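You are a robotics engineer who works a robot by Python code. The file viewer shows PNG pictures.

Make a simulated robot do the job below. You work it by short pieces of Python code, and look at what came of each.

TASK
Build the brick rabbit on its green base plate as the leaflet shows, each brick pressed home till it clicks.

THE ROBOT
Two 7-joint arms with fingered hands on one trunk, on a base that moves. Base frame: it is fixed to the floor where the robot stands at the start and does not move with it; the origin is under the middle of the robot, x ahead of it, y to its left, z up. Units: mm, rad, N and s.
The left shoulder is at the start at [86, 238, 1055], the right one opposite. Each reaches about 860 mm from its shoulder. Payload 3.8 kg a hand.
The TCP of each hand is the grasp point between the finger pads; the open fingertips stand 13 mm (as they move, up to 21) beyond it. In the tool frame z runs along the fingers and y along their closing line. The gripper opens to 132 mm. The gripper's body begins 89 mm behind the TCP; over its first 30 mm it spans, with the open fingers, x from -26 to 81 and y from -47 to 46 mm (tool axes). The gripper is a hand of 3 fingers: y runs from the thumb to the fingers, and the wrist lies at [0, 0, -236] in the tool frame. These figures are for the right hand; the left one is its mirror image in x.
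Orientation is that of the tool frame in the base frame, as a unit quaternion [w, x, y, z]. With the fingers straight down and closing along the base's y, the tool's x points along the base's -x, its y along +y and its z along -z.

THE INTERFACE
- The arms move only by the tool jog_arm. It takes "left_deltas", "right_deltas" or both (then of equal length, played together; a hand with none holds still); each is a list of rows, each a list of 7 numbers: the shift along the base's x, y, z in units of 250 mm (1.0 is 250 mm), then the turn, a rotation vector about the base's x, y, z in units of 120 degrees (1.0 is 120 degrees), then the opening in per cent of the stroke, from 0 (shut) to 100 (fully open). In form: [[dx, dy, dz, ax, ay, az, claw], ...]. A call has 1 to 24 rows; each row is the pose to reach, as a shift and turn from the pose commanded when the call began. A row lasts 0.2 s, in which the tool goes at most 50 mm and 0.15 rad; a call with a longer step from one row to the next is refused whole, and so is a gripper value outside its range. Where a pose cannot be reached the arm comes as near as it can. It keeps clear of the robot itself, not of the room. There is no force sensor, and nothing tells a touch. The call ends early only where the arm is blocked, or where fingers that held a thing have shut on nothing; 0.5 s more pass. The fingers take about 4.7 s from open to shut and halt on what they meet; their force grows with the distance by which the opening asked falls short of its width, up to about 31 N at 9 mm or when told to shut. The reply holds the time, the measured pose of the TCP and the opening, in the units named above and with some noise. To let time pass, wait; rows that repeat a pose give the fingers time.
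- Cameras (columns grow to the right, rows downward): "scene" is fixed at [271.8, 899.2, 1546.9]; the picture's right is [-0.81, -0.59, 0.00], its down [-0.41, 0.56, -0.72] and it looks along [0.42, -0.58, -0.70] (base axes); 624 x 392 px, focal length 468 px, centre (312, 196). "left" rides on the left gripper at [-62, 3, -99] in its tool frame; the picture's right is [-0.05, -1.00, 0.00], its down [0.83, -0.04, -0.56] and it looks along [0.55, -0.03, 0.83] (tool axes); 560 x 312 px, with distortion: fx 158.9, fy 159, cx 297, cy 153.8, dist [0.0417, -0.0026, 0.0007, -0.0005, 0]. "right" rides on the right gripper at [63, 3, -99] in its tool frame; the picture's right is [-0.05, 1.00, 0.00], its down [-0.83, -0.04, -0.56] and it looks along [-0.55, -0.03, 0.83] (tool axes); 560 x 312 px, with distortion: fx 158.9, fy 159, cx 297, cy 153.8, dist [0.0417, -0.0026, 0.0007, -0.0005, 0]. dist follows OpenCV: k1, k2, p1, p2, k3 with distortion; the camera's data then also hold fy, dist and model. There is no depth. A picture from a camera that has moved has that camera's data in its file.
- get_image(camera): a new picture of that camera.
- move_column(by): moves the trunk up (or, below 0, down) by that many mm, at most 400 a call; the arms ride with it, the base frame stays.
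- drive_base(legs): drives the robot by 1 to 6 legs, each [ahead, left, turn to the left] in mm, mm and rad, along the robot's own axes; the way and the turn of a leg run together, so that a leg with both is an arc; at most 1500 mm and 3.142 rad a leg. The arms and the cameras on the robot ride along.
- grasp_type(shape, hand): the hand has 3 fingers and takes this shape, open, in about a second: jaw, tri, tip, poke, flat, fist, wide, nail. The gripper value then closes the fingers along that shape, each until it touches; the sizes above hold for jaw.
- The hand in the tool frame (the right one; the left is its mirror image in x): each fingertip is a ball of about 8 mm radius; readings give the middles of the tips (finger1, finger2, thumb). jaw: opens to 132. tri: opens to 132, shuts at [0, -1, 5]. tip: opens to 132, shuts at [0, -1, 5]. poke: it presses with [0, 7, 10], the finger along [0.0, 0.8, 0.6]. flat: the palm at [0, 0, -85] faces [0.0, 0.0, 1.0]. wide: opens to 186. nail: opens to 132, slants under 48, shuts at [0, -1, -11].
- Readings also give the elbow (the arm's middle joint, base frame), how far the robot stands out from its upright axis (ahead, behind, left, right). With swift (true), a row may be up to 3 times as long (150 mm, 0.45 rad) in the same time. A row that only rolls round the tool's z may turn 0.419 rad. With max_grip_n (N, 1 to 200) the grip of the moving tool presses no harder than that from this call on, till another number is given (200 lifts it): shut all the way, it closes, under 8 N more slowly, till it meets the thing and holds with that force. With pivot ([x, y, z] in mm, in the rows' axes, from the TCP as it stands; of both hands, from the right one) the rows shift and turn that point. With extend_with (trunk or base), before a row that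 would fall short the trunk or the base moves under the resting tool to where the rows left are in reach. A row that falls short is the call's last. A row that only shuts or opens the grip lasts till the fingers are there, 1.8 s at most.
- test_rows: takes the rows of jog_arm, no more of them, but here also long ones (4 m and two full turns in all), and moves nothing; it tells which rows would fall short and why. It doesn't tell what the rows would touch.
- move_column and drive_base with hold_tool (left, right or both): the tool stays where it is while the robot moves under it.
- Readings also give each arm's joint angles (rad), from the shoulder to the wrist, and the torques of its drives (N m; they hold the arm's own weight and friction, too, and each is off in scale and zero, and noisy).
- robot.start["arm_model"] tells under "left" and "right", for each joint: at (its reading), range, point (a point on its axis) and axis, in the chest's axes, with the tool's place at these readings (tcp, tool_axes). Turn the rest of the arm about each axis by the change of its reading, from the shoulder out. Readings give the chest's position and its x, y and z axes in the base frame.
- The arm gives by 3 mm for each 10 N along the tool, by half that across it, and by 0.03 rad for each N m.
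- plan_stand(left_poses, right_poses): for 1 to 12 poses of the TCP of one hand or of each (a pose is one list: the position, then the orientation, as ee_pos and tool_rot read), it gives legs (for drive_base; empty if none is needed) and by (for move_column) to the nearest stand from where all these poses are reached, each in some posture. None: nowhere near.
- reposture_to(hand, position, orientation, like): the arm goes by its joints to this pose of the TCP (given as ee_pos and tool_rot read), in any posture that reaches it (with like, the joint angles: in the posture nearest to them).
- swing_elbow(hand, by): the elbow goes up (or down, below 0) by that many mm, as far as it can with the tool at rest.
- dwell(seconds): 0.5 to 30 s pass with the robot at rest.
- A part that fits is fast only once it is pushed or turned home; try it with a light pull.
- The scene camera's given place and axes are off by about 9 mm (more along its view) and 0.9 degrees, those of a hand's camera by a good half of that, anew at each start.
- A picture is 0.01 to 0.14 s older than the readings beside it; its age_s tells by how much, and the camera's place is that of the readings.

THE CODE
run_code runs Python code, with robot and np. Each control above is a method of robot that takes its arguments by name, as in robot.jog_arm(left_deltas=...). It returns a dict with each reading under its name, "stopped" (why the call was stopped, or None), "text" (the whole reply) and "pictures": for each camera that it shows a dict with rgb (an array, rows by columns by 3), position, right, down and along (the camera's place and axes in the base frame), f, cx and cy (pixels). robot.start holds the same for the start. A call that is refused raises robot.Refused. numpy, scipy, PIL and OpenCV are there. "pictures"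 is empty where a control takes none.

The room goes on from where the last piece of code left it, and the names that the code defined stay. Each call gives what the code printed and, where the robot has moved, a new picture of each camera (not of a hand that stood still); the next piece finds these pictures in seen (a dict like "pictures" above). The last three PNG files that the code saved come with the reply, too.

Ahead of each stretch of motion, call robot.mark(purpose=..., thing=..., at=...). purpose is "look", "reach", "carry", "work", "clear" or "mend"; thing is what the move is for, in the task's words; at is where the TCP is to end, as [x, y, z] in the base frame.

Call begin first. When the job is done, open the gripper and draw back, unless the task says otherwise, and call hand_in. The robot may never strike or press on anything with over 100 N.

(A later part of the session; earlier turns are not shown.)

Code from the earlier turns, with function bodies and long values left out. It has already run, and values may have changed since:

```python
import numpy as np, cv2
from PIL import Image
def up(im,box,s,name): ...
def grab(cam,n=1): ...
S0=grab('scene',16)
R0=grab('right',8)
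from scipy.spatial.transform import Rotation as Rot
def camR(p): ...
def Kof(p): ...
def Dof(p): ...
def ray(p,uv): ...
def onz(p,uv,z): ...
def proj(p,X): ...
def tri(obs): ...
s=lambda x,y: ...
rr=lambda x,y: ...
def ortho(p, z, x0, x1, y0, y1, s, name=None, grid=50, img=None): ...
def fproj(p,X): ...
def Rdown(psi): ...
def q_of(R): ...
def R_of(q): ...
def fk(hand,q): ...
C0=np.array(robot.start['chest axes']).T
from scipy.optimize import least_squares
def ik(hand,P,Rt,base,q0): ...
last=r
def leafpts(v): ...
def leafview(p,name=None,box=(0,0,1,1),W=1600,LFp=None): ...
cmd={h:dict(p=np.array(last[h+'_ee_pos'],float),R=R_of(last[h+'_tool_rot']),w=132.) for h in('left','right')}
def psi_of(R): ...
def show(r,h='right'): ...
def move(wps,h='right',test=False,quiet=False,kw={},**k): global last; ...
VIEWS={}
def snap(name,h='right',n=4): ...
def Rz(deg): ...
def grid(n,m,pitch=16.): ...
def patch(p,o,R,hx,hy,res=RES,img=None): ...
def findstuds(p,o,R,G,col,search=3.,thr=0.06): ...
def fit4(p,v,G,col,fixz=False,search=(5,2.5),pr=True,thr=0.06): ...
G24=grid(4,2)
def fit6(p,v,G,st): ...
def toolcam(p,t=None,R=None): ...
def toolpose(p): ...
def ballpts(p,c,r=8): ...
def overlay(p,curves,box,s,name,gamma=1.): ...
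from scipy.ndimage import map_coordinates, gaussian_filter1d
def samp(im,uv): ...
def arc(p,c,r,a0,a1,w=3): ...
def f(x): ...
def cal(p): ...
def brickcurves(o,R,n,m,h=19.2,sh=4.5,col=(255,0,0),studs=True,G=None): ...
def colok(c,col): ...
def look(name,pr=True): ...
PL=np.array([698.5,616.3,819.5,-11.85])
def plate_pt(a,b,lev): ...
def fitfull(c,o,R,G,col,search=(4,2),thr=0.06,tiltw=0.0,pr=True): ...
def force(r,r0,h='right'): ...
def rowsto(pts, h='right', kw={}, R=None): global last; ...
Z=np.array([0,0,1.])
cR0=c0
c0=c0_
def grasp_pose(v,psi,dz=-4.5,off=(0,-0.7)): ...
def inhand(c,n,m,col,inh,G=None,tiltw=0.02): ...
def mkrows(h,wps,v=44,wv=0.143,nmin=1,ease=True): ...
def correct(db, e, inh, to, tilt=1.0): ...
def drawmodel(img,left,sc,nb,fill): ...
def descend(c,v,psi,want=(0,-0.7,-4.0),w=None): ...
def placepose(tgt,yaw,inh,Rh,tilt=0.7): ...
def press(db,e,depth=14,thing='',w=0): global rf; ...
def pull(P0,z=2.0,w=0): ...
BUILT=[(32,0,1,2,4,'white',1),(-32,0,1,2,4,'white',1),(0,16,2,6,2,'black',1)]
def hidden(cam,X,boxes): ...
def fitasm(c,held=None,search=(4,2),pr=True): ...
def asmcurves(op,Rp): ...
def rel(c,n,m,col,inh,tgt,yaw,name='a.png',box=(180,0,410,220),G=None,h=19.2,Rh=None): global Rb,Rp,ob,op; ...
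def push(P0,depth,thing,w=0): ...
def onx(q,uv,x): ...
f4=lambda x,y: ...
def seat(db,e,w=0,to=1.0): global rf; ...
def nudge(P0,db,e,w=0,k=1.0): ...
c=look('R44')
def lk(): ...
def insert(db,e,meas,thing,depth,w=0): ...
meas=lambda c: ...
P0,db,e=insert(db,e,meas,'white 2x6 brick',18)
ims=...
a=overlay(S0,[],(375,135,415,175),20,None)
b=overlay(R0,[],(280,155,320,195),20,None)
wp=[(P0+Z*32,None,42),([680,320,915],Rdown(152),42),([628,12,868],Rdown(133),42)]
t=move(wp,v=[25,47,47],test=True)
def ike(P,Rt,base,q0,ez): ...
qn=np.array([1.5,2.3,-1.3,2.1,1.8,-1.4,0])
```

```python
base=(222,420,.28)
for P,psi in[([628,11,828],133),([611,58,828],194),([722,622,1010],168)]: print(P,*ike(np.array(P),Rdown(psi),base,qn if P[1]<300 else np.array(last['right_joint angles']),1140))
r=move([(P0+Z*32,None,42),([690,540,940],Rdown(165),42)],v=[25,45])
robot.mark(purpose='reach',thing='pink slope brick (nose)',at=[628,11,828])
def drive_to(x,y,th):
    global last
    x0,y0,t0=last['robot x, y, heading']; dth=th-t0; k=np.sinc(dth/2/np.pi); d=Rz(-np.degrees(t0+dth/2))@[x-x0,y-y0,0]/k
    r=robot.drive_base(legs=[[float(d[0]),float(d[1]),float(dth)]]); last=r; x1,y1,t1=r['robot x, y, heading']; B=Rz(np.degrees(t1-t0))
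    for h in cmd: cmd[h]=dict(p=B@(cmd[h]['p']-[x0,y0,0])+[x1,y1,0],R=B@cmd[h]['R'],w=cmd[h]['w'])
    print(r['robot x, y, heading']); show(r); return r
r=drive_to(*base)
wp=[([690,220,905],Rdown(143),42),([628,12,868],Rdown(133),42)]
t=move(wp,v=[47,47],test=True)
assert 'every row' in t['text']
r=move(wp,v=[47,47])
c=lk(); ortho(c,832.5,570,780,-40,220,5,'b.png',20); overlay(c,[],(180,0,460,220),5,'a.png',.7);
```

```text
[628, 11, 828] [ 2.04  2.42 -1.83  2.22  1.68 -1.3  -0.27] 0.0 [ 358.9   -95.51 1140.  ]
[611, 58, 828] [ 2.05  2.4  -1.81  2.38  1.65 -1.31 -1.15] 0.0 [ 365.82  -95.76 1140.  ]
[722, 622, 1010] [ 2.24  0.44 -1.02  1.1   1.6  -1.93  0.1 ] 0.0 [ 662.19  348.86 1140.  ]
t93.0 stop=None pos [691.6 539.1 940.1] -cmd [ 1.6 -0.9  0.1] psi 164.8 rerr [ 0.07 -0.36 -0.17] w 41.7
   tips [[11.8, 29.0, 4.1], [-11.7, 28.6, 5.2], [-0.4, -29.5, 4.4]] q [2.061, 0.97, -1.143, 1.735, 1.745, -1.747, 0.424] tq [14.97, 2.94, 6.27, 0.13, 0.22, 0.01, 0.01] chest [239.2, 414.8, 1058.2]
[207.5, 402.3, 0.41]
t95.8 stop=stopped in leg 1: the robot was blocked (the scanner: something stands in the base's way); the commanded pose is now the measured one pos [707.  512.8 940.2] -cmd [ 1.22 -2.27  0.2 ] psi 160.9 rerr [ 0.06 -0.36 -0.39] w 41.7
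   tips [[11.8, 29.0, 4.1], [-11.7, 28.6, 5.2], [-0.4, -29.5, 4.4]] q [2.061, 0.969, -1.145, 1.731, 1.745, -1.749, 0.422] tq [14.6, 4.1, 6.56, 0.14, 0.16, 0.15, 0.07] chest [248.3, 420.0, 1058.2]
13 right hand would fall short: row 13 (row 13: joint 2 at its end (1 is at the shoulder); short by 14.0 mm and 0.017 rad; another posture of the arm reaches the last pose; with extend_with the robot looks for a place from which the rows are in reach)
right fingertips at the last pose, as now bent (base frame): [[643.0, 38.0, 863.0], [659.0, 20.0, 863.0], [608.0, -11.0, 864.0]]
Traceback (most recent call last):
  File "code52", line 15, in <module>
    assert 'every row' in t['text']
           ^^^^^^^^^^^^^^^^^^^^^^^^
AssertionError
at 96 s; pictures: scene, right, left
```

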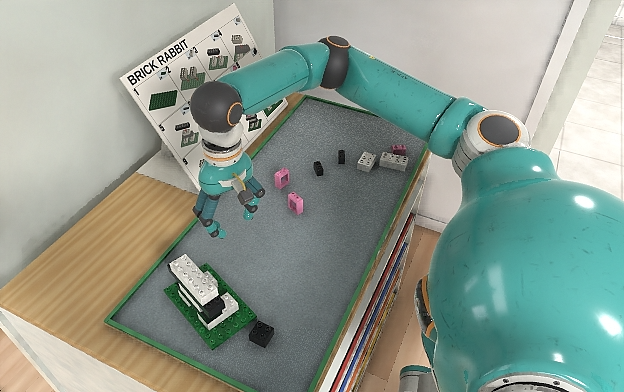

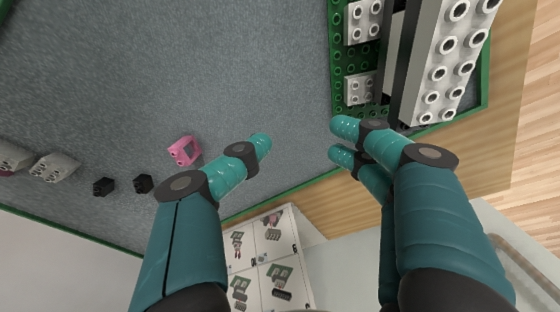

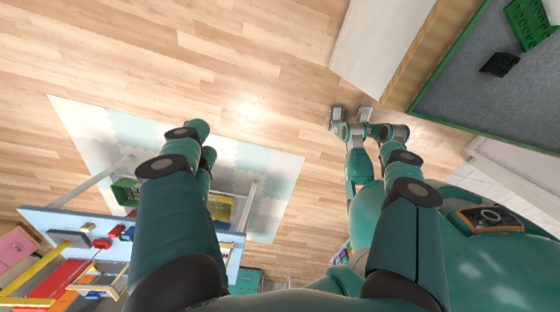

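```python
c=lk()
cmd['right']=dict(p=(np.array(last['right_ee_pos'])+c['T']-[0.4,1.2,0])/2,R=Rot.from_matrix([c['RT'],R_of(last['right_tool_rot'])]).mean().as_matrix(),w=42)
cmd['left']=dict(p=np.array(last['left_ee_pos']),R=R_of(last['left_tool_rot']),w=132)
op,Rp=fitasm(c); fitfull(c,op+Rp@[0,16,96],Rp,grid(6,2),'white'); print(op+Rp@[0,16,96])
leafview(c,'c.png',(-.02,0.3,0.6,1.02),1200)
r=drive_to(200,404,0.31)
assert not r['stopped']
wp=[([690,220,905],Rdown(143),42),([628,12,868],Rdown(133),42)]
t=move(wp+[([628,12,826],None,42)],v=[47,47,25],test=True)
assert 'every row' in t['text']
r=move(wp,v=[47,47])
c=lk(); ortho(c,832.5,570,780,-40,220,5,'b.png',20); overlay(c,[],(180,0,460,220),5,'a.png',.7);
```

```text
R106 T [707.48 513.98 940.65] -cmd [ 1.7  -1.1   0.65] psi 160.70 rerr [ 0.05 -0.26 -0.57]
  asm gggggggggggggwwwwwwwwwwwwwwww at [694.35 611.06 820.98] yaw 347.92 normal [0.09 0.41] rms 0.11
  white 9 at [698.07 627.7  916.39] yaw 347.88 normal [-0.24  0.03] rms 0.11
[697.84 627.39 916.86]
[201.5, 405.7, 0.309]
t97.0 stop=None pos [709.  464.  939.5] -cmd [-0.64 -1.26 -0.92] psi 155.0 rerr [ 0.02 -0.05  0.03] w 41.7
   tips [[11.8, 29.0, 4.1], [-11.7, 28.6, 5.2], [-0.4, -29.5, 4.4]] q [2.061, 0.969, -1.145, 1.731, 1.745, -1.749, 0.422] tq [14.98, 3.28, 6.2, 0.12, 0.17, 0.09, 0.02] chest [242.5, 416.9, 1058.1]
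13 every row is in reach
right fingertips at the last pose, as now bent (base frame): [[640.0, 40.0, 820.0], [657.0, 22.0, 820.0], [605.0, -9.0, 822.0]]
t99.7 stop=None pos [628.3   8.7 866.7] -cmd [ 0.3 -3.3 -1.3] psi 133.1 rerr [ 0.16 -0.2   0.08] w 41.7
   tips [[11.8, 29.0, 4.1], [-11.7, 28.6, 5.2], [-0.4, -29.5, 4.4]] q [1.604, 2.417, -1.417, 2.192, 1.906, -1.204, -0.318] tq [-0.48, 5.11, 4.69, -1.27, 0.07, 0.15, 0.13] chest [243.0, 416.9, 1058.2]
R107 T [629.14  10.01 867.72] -cmd [ 1.14 -1.99 -0.28] psi 133.19 rerr [ 0.31 -0.24  0.19]
at 100 s; pictures: scene, right, left, c.png, b.png, a.png
```

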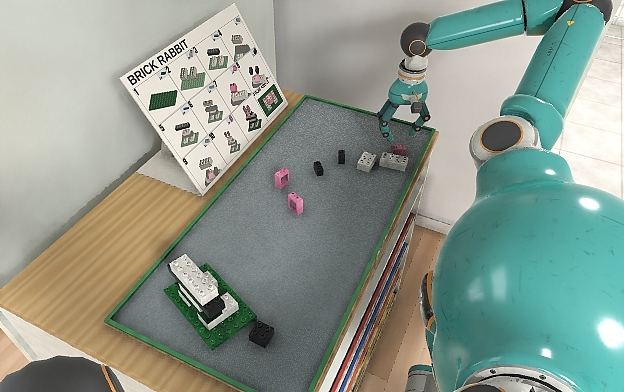

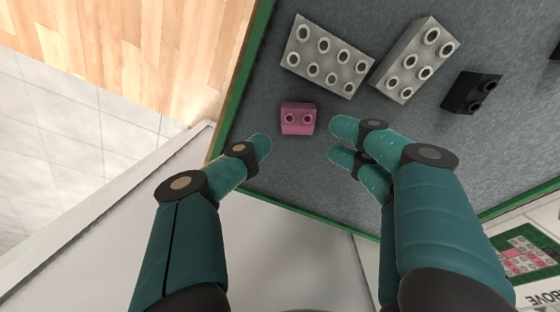

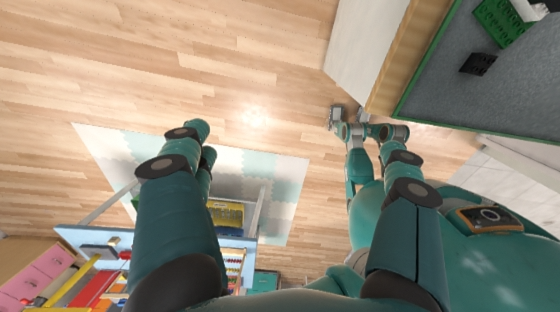

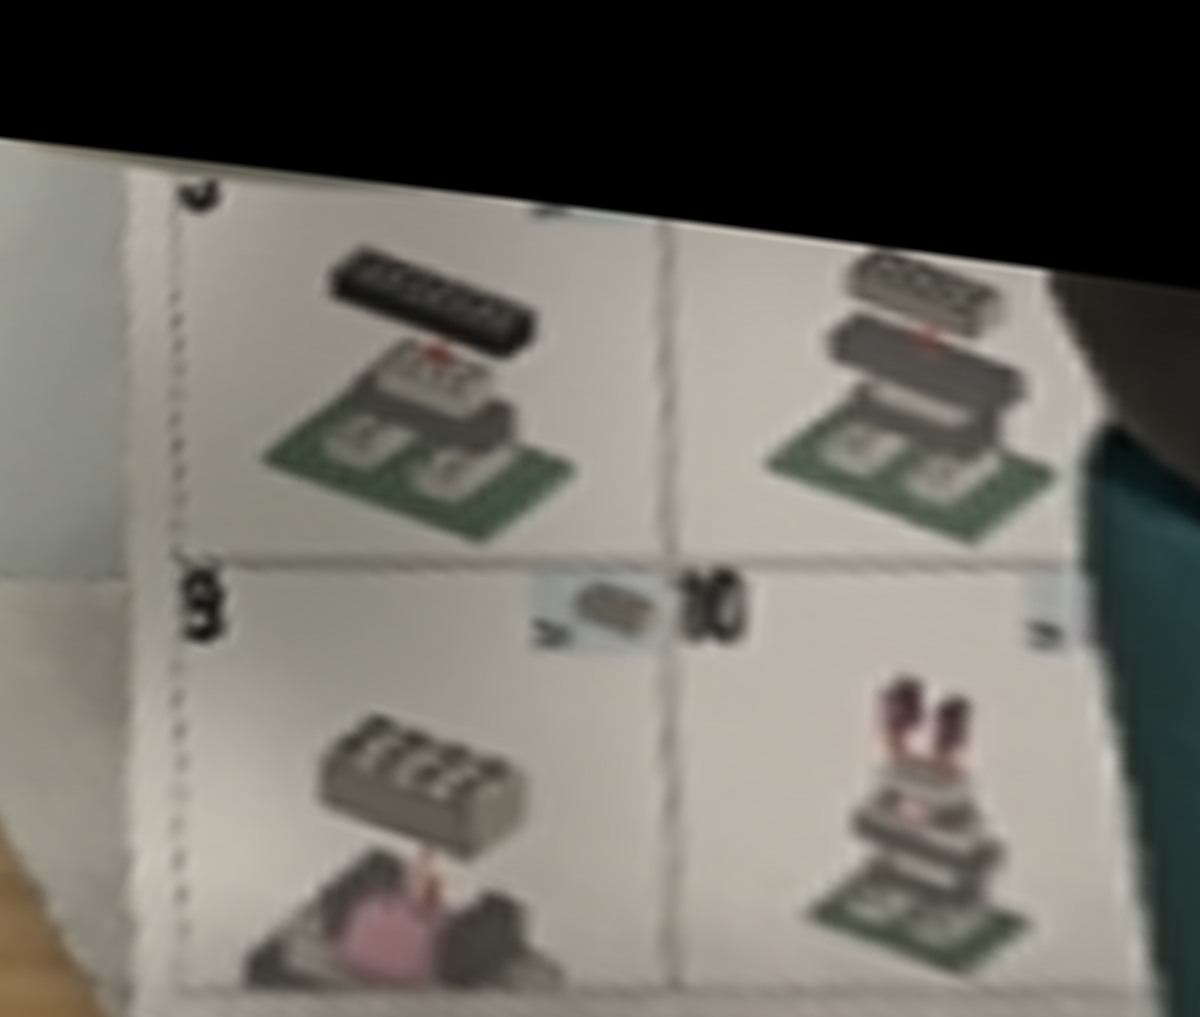

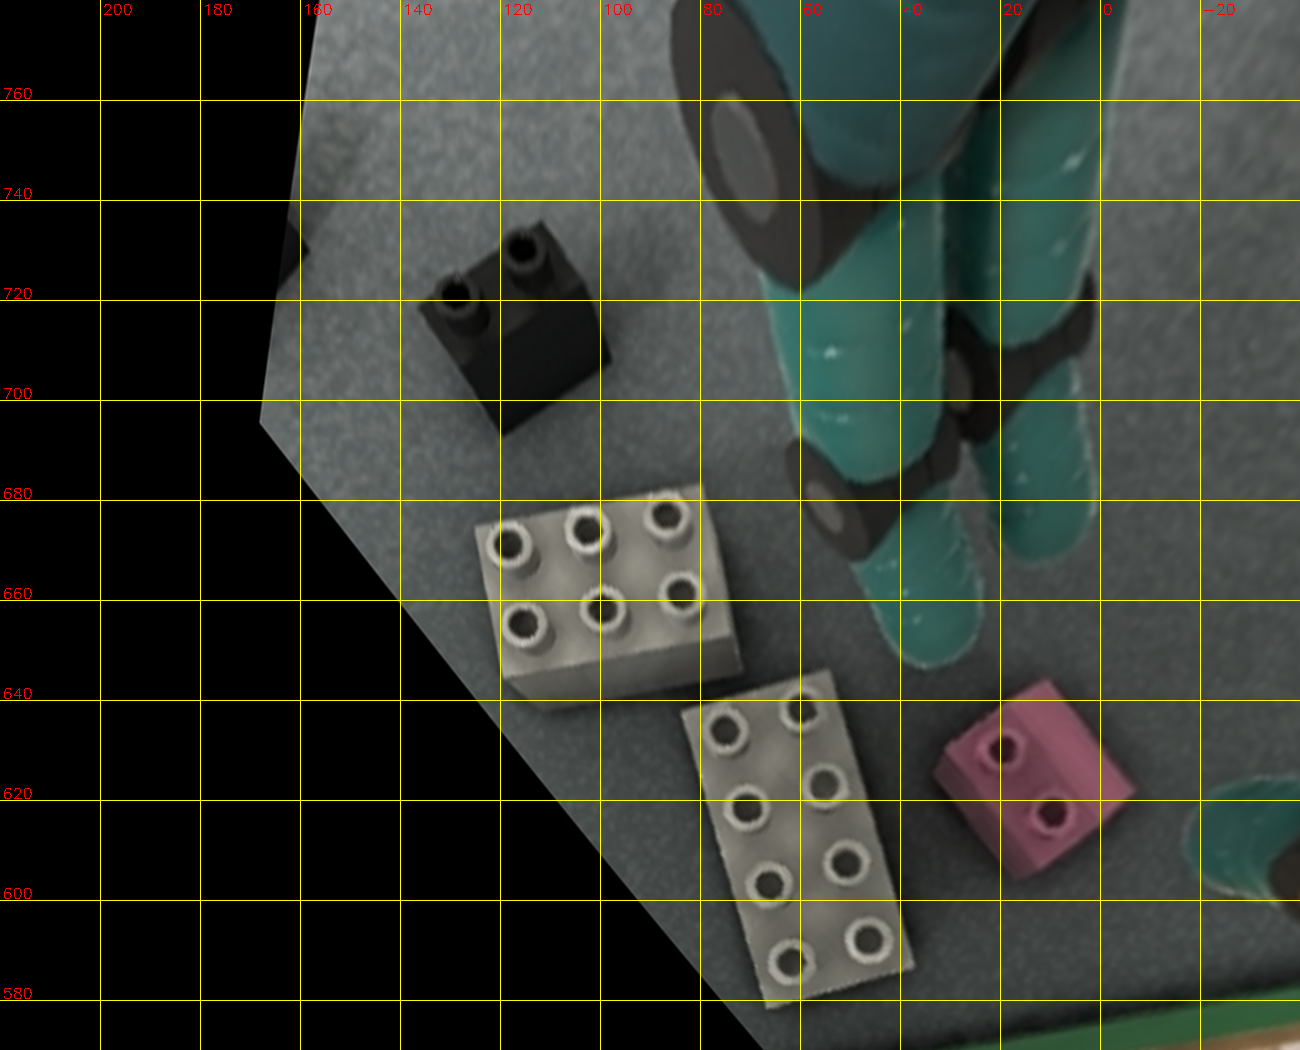

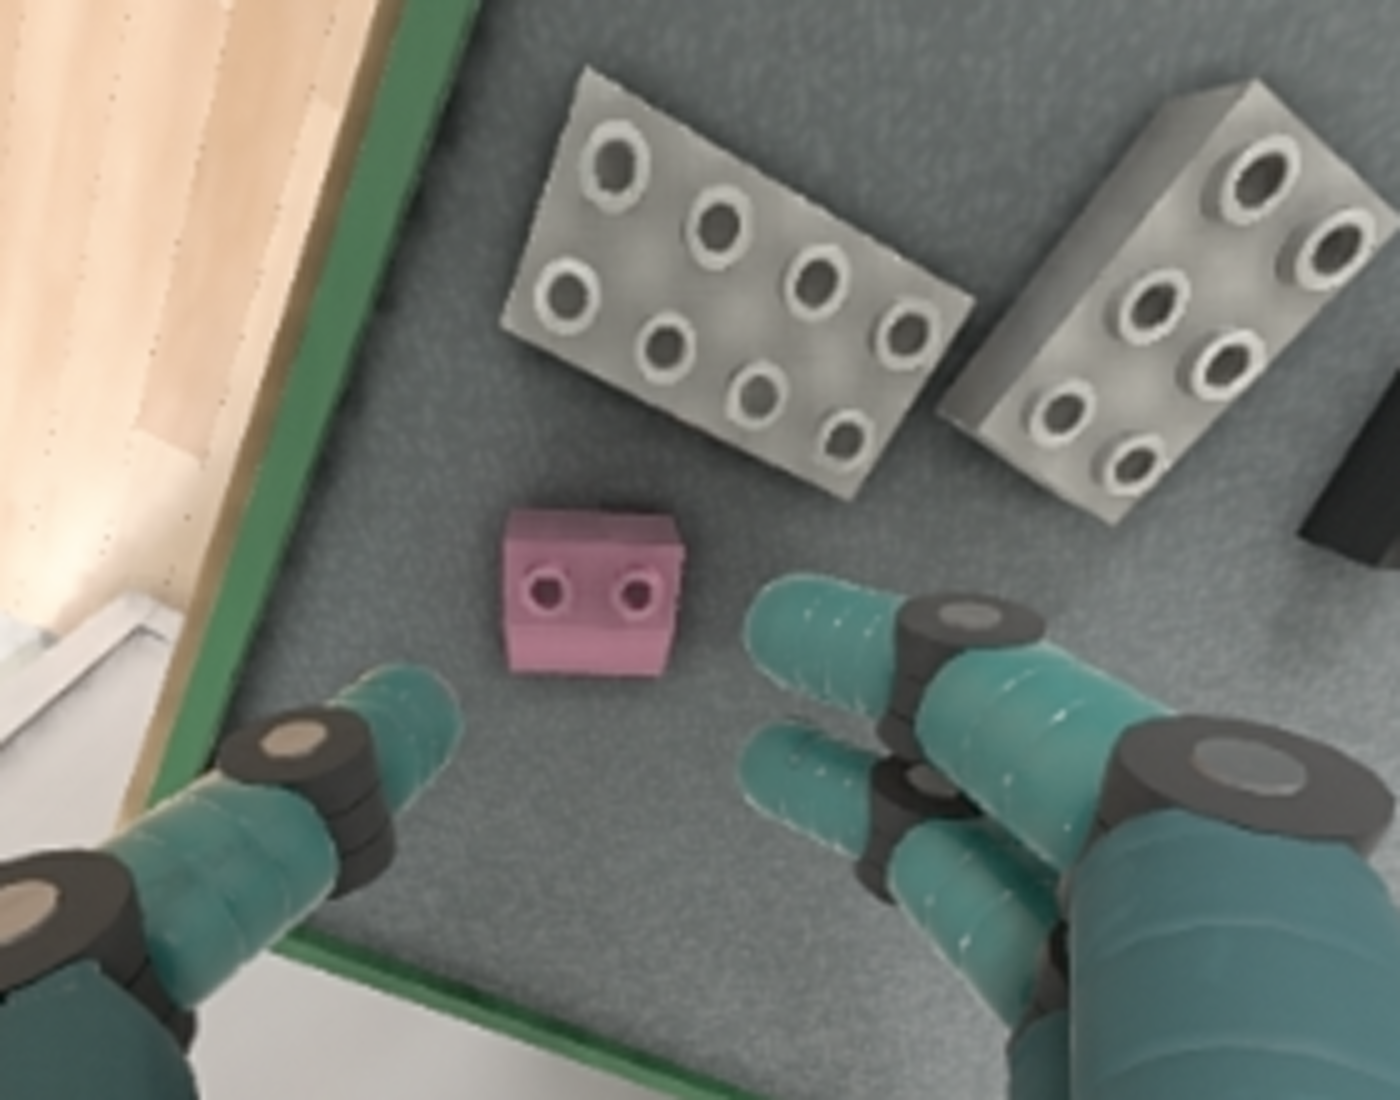

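```python
from scipy.spatial import ConvexHull
def prism(prof,hy):
    # profile in (x,z), counter-clockwise; extruded in y. returns edges (P,Q,n1,n2)
    n=len(prof); prof=np.array(prof,float); N=[]; ctr=prof.mean(0)
    for i in range(n):
        d=prof[(i+1)%n]-prof[i]; m=np.array([d[1],-d[0]])/np.linalg.norm(d); m*=np.sign(m@(prof[i]-ctr)); N.append(np.array([m[0],0,m[1]]))
    V=lambda i,s:np.array([prof[i%n][0],s*hy,prof[i%n][1]]); E=[]
    for i in range(n):
        E.append((V(i,-1),V(i,1),N[i-1],N[i]))
        for s in(-1,1): E.append((V(i,s),V(i+1,s),N[i],np.array([0,s,0.])))
    return E
NOSE=prism([(7.9,-4.5),(-8,-4.5),(-23.9,-19.7),(-23.9,-23.7),(7.9,-23.7)],15.9)
EYE=prism([(7.9,-4.5),(-7.9,-4.5),(-7.9,-23.7),(7.9,-23.7)],15.9)
EAR=prism([(7.9,-4.5),(-7.9,-4.5),(-7.9,-42.9),(7.9,-42.9)],15.9)
G12=grid(1,2)
def isteal(c): return (c[...,1]>1.28*c[...,0]+2)&(c[...,2]>0.85*c[...,1])
def edgepts(c,o,R,E,w=2.0):
    cam=R.T@(c['position']-o); X=[];U=[];Nn=[]; im=np.sqrt(np.maximum(c['rgb'],0)+4)*12
    su=fproj(c,o+np.r_[G12,G12-[0,0,4.5]]@R.T); sr=5.6*c['f']/np.linalg.norm(cam)+1.2
    for P,Q,n1,n2 in E:
        M=(P+Q)/2; v=(cam-M)/np.linalg.norm(cam-M)
        if max(n1@v,n2@v)<0.03 or (0.0<min(n1@v,n2@v)<0.15): continue
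        L=np.linalg.norm(Q-P); a,b=fproj(c,o+np.array([P,Q])@R.T); lp=np.linalg.norm(a-b)
        if lp<5: continue
        for t in np.linspace(1.5/lp,1-1.5/lp,int(lp/1.3)):
            x=P+t*(Q-P); u,u2=fproj(c,o+np.array([x,x+(Q-P)/L*.2])@R.T)
            if np.linalg.norm(su-u,axis=1).min()<sr: continue
            d=(u2-u)/np.linalg.norm(u2-u); nn=np.array([-d[1],d[0]]); s=np.arange(-w-1,w+1.01,0.1); pts=u+s[:,None]*nn
            if isteal(samp(c['rgb'],pts)).any(): continue
            g=np.linalg.norm(gaussian_filter1d(samp(im,pts),5,axis=0,order=1,mode='nearest'),axis=1)[10:-10]*10; k=g.argmax()
            if k in(0,len(g)-1) or g[k]<4: continue
            X.append(x);U.append(u+s[k+10]*nn);Nn.append(nn)
    return np.array(X),np.array(U),np.array(Nn)
def fitpart(c,o,R,E,col,tiltw=0.03,R0=None,ws=(3,2,1.3),pr=True):
    o=np.array(o,float)
    for w in ws:
        X,U,Nn=edgepts(c,o,R,E,w); st=findstuds(c,o,R,G12,col,w+.5,0.04)
        def f(x):
            Rn=Rot.from_rotvec(np.radians(x[3:])).as_matrix()@R
            return np.concatenate([((fproj(c,x[:3]+X@Rn.T)-U)*Nn).sum(1)]+[np.tile(fproj(c,x[:3]+Rn@G12[k])[0]-uv,8) for k,uv,_ in st]+[tiltw*np.degrees(Rn[:2,2])])
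        so=least_squares(f,np.r_[o,0,0,0],loss='cauchy',f_scale=0.25*w); o=so.x[:3]; R=Rot.from_rotvec(np.radians(so.x[3:])).as_matrix()@R
    if pr: print('  part',len(X),len(st),'at',o,'yaw %.2f'%psi_of(R),'normal',np.degrees(R[:2,2]),'rms %.2f'%np.sqrt(np.mean(so.fun[:len(X)]**2)))
    return o,R
def partcurves(o,R,E,col=(255,0,0)):
    t=np.linspace(0,2*np.pi,24)
    return [(o+np.linspace(P,Q,8)@R.T,col) for P,Q,_,_ in E]+[(o+(g+4.7*np.c_[np.cos(t),np.sin(t),0*t])@R.T,col) for g in G12]
vC,_=fit4(c,[612.9,60.8,832.5,16],G24,'white'); v23,_=fit4(c,[666,101,832.5,101],grid(3,2),'white')
oN,RN=fitpart(c,[623.9,14.5,832.5],Rz(128),NOSE,'pink')
oN,RN=fitpart(c,[623.9,14.5,832.5],Rz(128),NOSE,'pink',3)
oE1,RE1=fitpart(c,[725.5,122.3,832.5],Rz(215),EYE,'black',3)
overlay(c,partcurves(oN,RN,NOSE,(255,255,0)),(260,85,340,150),14,'a.png',.7);overlay(c,partcurves(oE1,RE1,EYE,(255,255,0)),(430,55,520,130),10,'b.png',.7);
```

```text
white 8 pose [612.88  60.7  833.21  16.08] rms px 0.06
white 6 pose [665.73 100.83 833.33 100.67] rms px 0.04
  part 138 2 at [623.37  15.03 834.57] yaw 127.88 normal [-1.01  1.68] rms 0.27
  part 137 2 at [623.39  15.02 834.58] yaw 127.88 normal [-0.81  1.72] rms 0.27
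  part 113 2 at [727.56 123.28 830.72] yaw 214.30 normal [-0.03  0.02] rms 0.27
at 100 s; pictures: a.png, b.png
```

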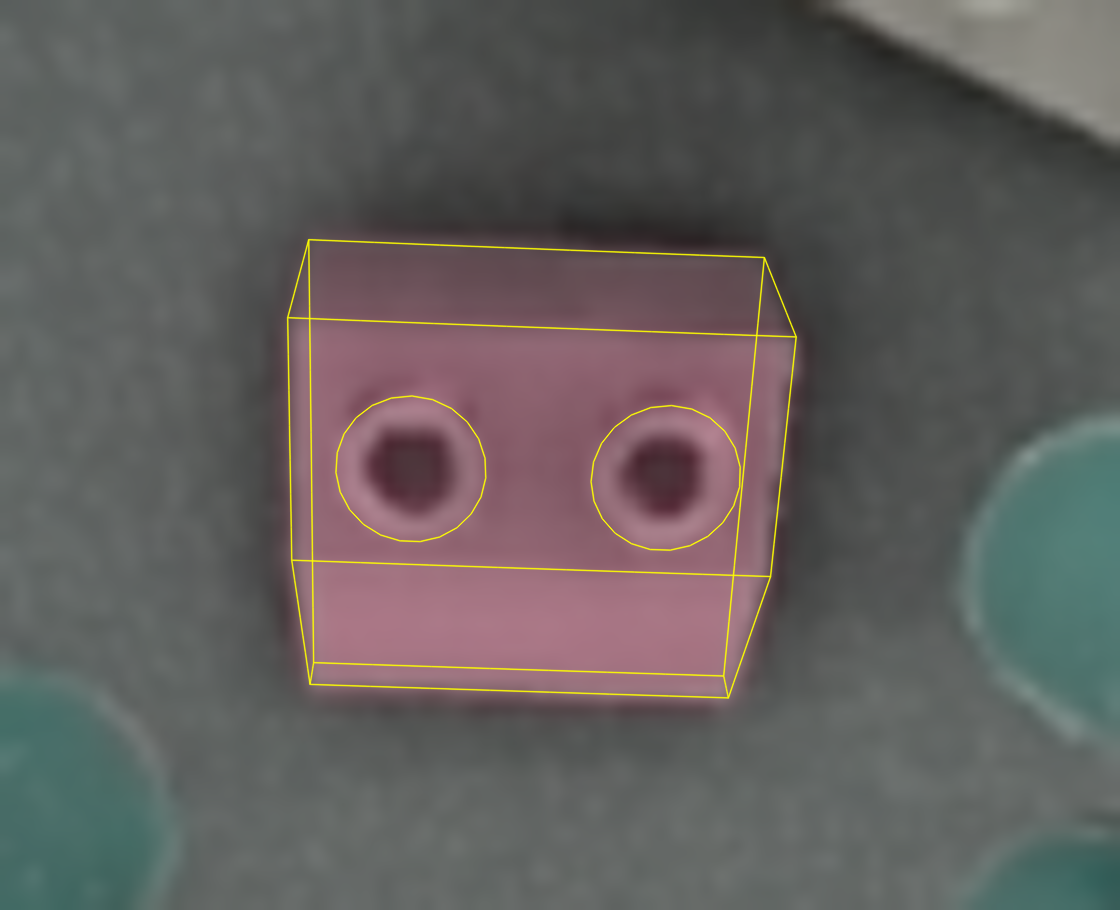

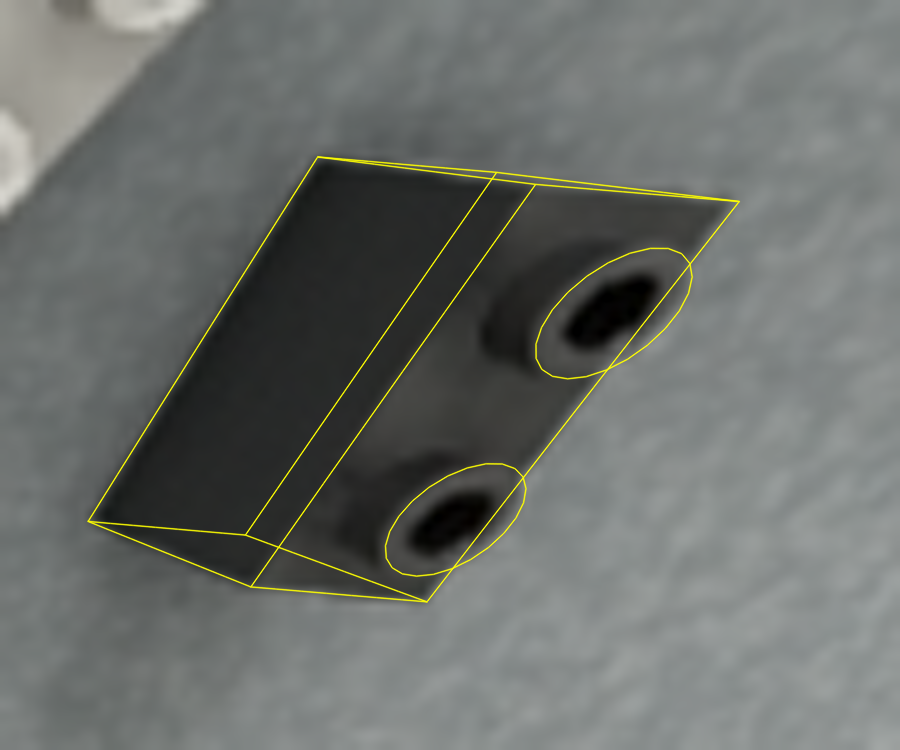

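```python
vN,st=fit4(c,[623.9,14.5,(vC[2]+v23[2])/2,128],G12,'pink',fixz=True,thr=0.04)
vE1,st=fit4(c,[725.5,122.3,(vC[2]+v23[2])/2,215],G12,'black',fixz=True,thr=0.04)
Ry=lambda d: Rot.from_euler('y',d,degrees=True).as_matrix()
psi=127.9; Rg=Rdown(psi-0.15)@Ry(10); gp=vN[:3]+Rz(psi)@[-5.8,0,-10.0]; Tg=gp-Rg@[0,-0.3,5]; err=c['T']-c['cmd']['p']
wp=[(Tg-err+Z*22,Rg,42),(Tg-err,None,42)]
t=move(wp,v=[25,15],test=True); assert 'every row' in t['text']
r=move(wp,v=[25,15])
c=lk(); vC2,_=fit4(c,vC,G24,'white'); vN,st=fit4(c,vN+np.r_[(vC2-vC)[:3],0],G12,'pink',fixz=True,thr=0.04)
print('tips in nose frame',(c['T']+c['tips']@c['RT'].T-vN[:3])@Rz(psi)+[-8,0,23.7])
overlay(c,partcurves(vN[:3],Rz(psi),NOSE,(255,255,0)),(220,50,400,190),7,'a.png',.7);
```

```text
pink 2 pose [623.64  14.68 833.27 128.45] rms px 0.00
black 2 pose [725.08 122.04 833.27 214.76] rms px 0.02
4 every row is in reach
right fingertips at the last pose, as now bent (base frame): [[641.0, 39.0, 825.0], [656.0, 20.0, 821.0], [602.0, -7.0, 824.0]]
t100.8 stop=None pos [626.9   9.7 827.5] -cmd [ 0.07 -1.9  -0.98] psi 128.1 rerr [-0.09  0.12  0.37] w 41.7
   tips [[11.8, 29.0, 4.1], [-11.7, 28.6, 5.2], [-0.4, -29.5, 4.4]] q [1.576, 2.316, -1.543, 2.051, 2.044, -1.159, -0.387] tq [0.59, 6.33, 5.24, -0.26, 0.17, 0.15, 0.1] chest [243.1, 416.8, 1058.2]
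R108 T [626.77   9.92 828.01] -cmd [-0.06 -1.67 -0.46] psi 128.00 rerr [0.1  0.14 0.26]
white 8 pose [611.53  60.09 833.65  16.13] rms px 0.08
pink 2 pose [622.24  14.05 833.7  127.78] rms px 0.08
tips in nose frame [[ -1.65 -30.02  16.03]
 [-24.59 -29.66  10.8 ]
 [-13.71  28.46  13.63]]
at 101 s; pictures: scene, right, a.png
```

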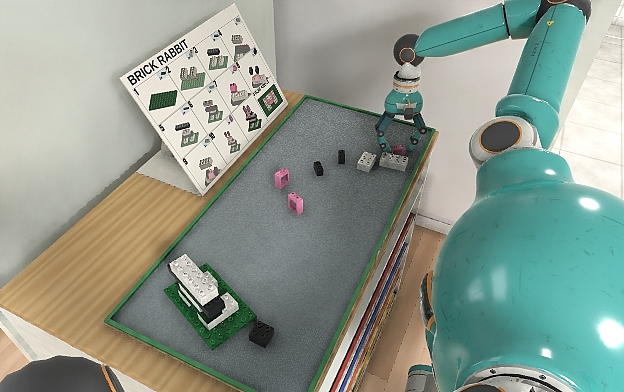

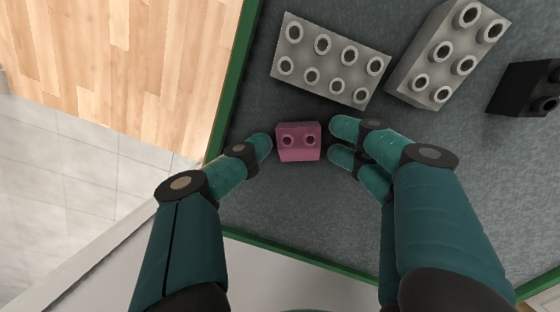

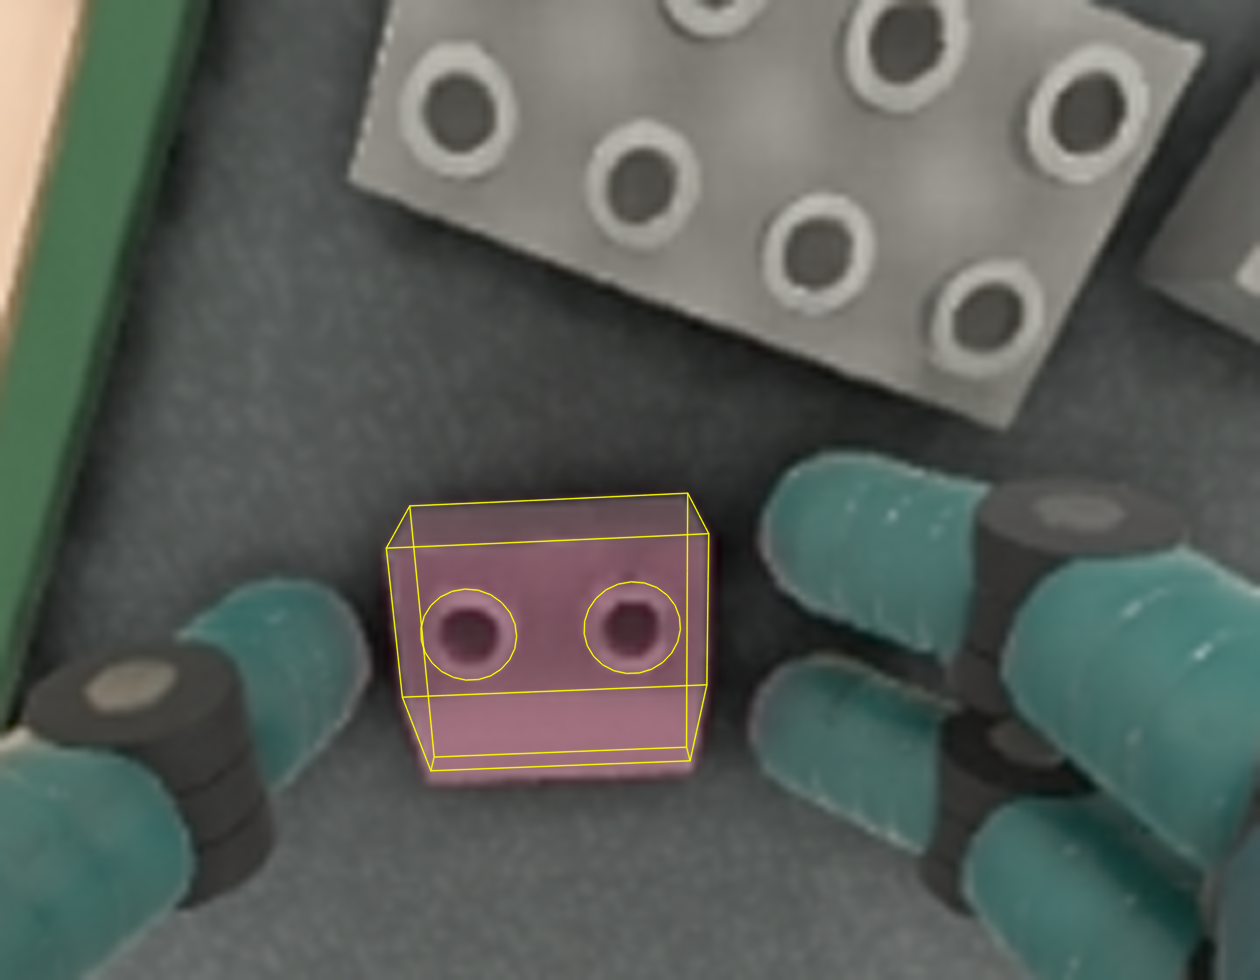

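```python
for lip in(6.4,7.2,8):
    NOSE=prism([(7.9,-4.5),(-8,-4.5),(-23.9,-23.7+lip),(-23.9,-23.7),(7.9,-23.7)],15.9)
    o0,R0_=fitpart(c,vN[:3],Rz(psi),NOSE,'pink')
NOSE=prism([(7.9,-4.5),(-8,-4.5),(-23.9,-23.7+7.2),(-23.9,-23.7),(7.9,-23.7)],15.9)
o0,R0_=fitpart(c,vN[:3],Rz(psi),NOSE,'pink')
bo=c['RT'].T@(vN[:3]-o0); bR=R0_.T@Rz(psi); print(bo, c['RT'].T@(vN[:3]-c['T']))
r=move([(None,None,0)])
c=lk(); o1,R1_=fitpart(c,vN[:3],Rz(psi),NOSE,'pink'); o1=o1+c['RT']@bo; R1_=R1_@bR
inh=c['RT'].T@(o1-c['T']); Rh=c['RT'].T@R1_; print(inh,psi_of(R1_),np.degrees(R1_[:2,2]))
overlay(c,partcurves(o1,R1_,NOSE,(255,255,0)),(220,50,400,190),7,'a.png',.7);
```

```text
part 173 2 at [622.17  14.1  834.12] yaw 127.86 normal [-0.57  0.42] rms 0.21
  part 172 2 at [622.29  13.97 833.64] yaw 127.88 normal [-0.27  0.13] rms 0.23
  part 172 2 at [622.4   13.83 833.09] yaw 127.86 normal [-0.01 -0.14] rms 0.28
  part 172 2 at [622.29  13.97 833.64] yaw 127.88 normal [-0.27  0.13] rms 0.23
[ 0.1   0.01 -0.05] [ 6.95 -1.04 -4.54]
t102.3 stop=None pos [626.7   9.6 827.8] -cmd [-0.13 -2.   -0.68] psi 128.1 rerr [-0.24  0.07  0.37] w 28.5
   tips [[11.4, 22.3, 4.8], [-12.1, 23.9, 5.2], [0.3, -20.0, 2.5]] q [1.576, 2.318, -1.543, 2.051, 2.044, -1.159, -0.387] tq [0.85, 6.27, 4.85, -0.26, 0.3, 0.1, 0.06] chest [243.1, 416.8, 1058.2]
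R109 T [626.61   9.84 828.25] -cmd [-0.22 -1.75 -0.23] psi 127.97 rerr [0.07 0.1  0.22]
  part 128 2 at [624.5   15.34 834.7 ] yaw 129.77 normal [2.71 1.27] rms 0.28
[ 6.78  1.72 -5.41] 129.77955965039934 [2.98 1.16]
at 102 s; pictures: scene, right, a.png
```

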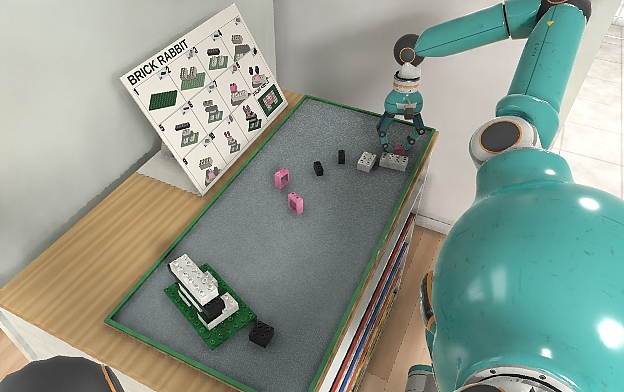

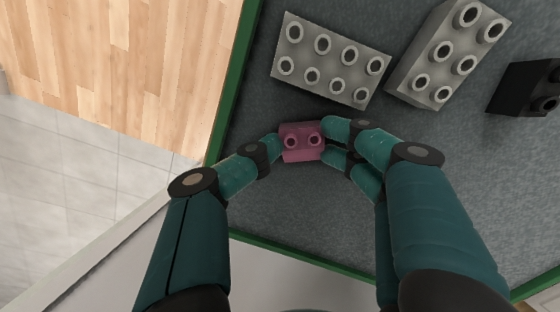

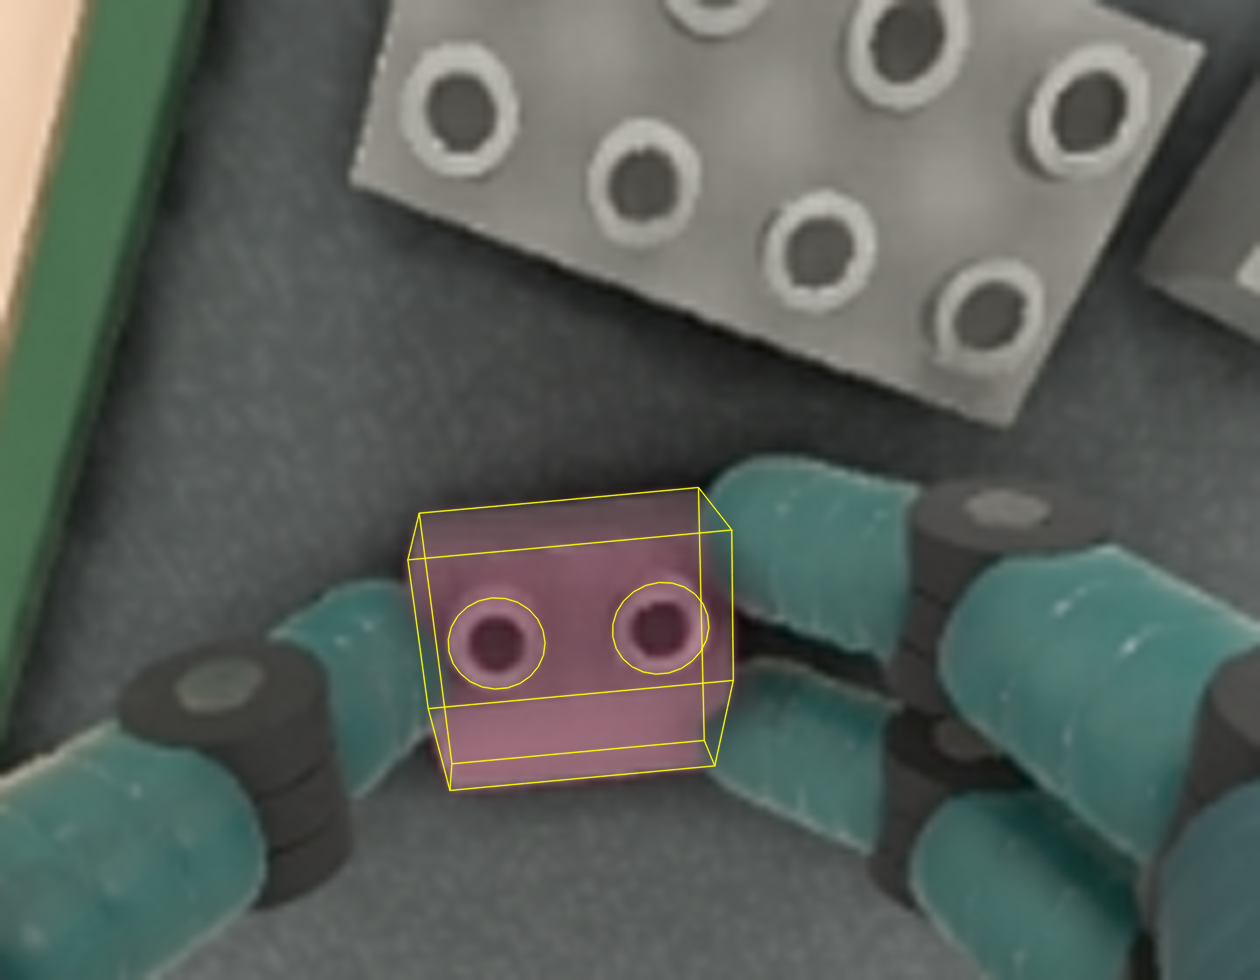

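```python
PL[:]=[694.3,611.0,820.2,-12.08]
def partpose(tgt,yaw,inh,Rh):
    Rt=Rz(PL[3]+yaw)@Rh.T; return plate_pt(*tgt)-Rt@inh,Rt
def relpart(c,E,col,tgt,yaw,n,m,h=19.2,name='a.png',fix=False):
    global op,Rp,ob,Rb
    ob,Rb=c['T']+c['RT']@inh,c['RT']@Rh
    if not fix:
        ob,Rb=fitpart(c,ob,Rb,E,col,ws=(2,1.3,1.0)); ob=ob+c['RT']@bo; Rb=Rb@bR
    pts=np.array([e_[0] for e_ in E]+[e_[1] for e_ in E])
    op,Rp=fitasm(c,(ob,Rb,pts.min(0),pts.max(0)+[0,0,2]))
    d=Rp.T@(ob-op)-[tgt[0],tgt[1],19.2*tgt[2]]; Rr=Rp.T@Rb@Rz(-yaw); e=np.degrees(Rot.from_matrix(Rr).as_rotvec())
    db=d+Rr@[0,0,-h-4.5]+[0,0,h+4.5]
    print('  in plate frame: top off',d,'bottom off',db,'rot',e,' in hand',c['RT'].T@(ob-c['T']))
    a,b,l,n_,m_,_,_=BUILT[4]
    cv=brickcurves(op,Rp,10,6,6.4,col=(255,255,0),studs=False)+brickcurves(op+Rp@[0,16,96],Rp,6,2,col=(255,255,0),studs=False)[::3]+partcurves(ob,Rb,E,(0,255,0))+partcurves(op+Rp@[tgt[0],tgt[1],19.2*tgt[2]],Rp@Rz(yaw),E,(0,0,255))[:-2]
    overlay(c,cv,(190,20,410,200),6,name,0.7)
    return Rp@db,Rp@e
T,Rt=partpose((0,8,6),90,inh,Rh); print(T)
BIAS=np.array([0.5,0.0,0])
Rm=Rot.from_matrix([cmd['right']['R'],Rt]).mean().as_matrix()
wp=[(cmd['right']['p']+[0,0,40],None,0),([690,320,930],Rm,0),(T+[0,-12,28],Rt,0),(T-BIAS+Z*9,Rt,0)]
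t=move(wp,v=[22,47,47,14],test=True); assert 'every row' in t['text']
robot.mark(purpose='carry',thing='pink slope brick (nose)',at=T.tolist())
r=move(wp,v=[22,47,47,14])
meas=lambda c: relpart(c,NOSE,'pink',(0,8,6),90,2,2)
c=lk(); db,e=meas(c)
```

```text
[693.24 613.49 928.89]
18 every row is in reach
right fingertips at the last pose, as now bent (base frame): [[717.0, 620.0, 936.0], [712.0, 596.0, 932.0], [673.0, 618.0, 933.0]]
t106.4 stop=None pos [690.1 613.5 938.2] -cmd [-2.64  0.01  0.31] psi 76.8 rerr [ 0.15 -0.15  0.19] w 28.4
   tips [[11.4, 22.3, 4.8], [-12.1, 23.9, 5.2], [0.3, -20.0, 2.5]] q [2.164, 0.639, -1.216, 1.499, 1.621, -1.573, 1.892] tq [15.59, 4.52, 6.32, 0.63, -0.07, 0.38, 0.07] chest [242.3, 417.3, 1059.3]
R110 T [692.38 614.59 936.26] -cmd [-0.36  1.1  -1.63] psi 76.72 rerr [ 0.22 -0.16  0.1 ]
  part 122 2 at [694.73 619.28 941.59] yaw 78.07 normal [-0.12 -0.63] rms 0.27
  asm ggggggggggwwwwwww at [696.25 613.1  820.02] yaw 348.08 normal [-0.18  0.01] rms 0.09
  in plate frame: top off [-2.37 -2.12  6.44] bottom off [-2.5  -1.75  6.44] rot [0.88 0.33 0.01]  in hand [ 6.01  1.46 -4.4 ]
at 106 s; pictures: scene, right, a.png
```

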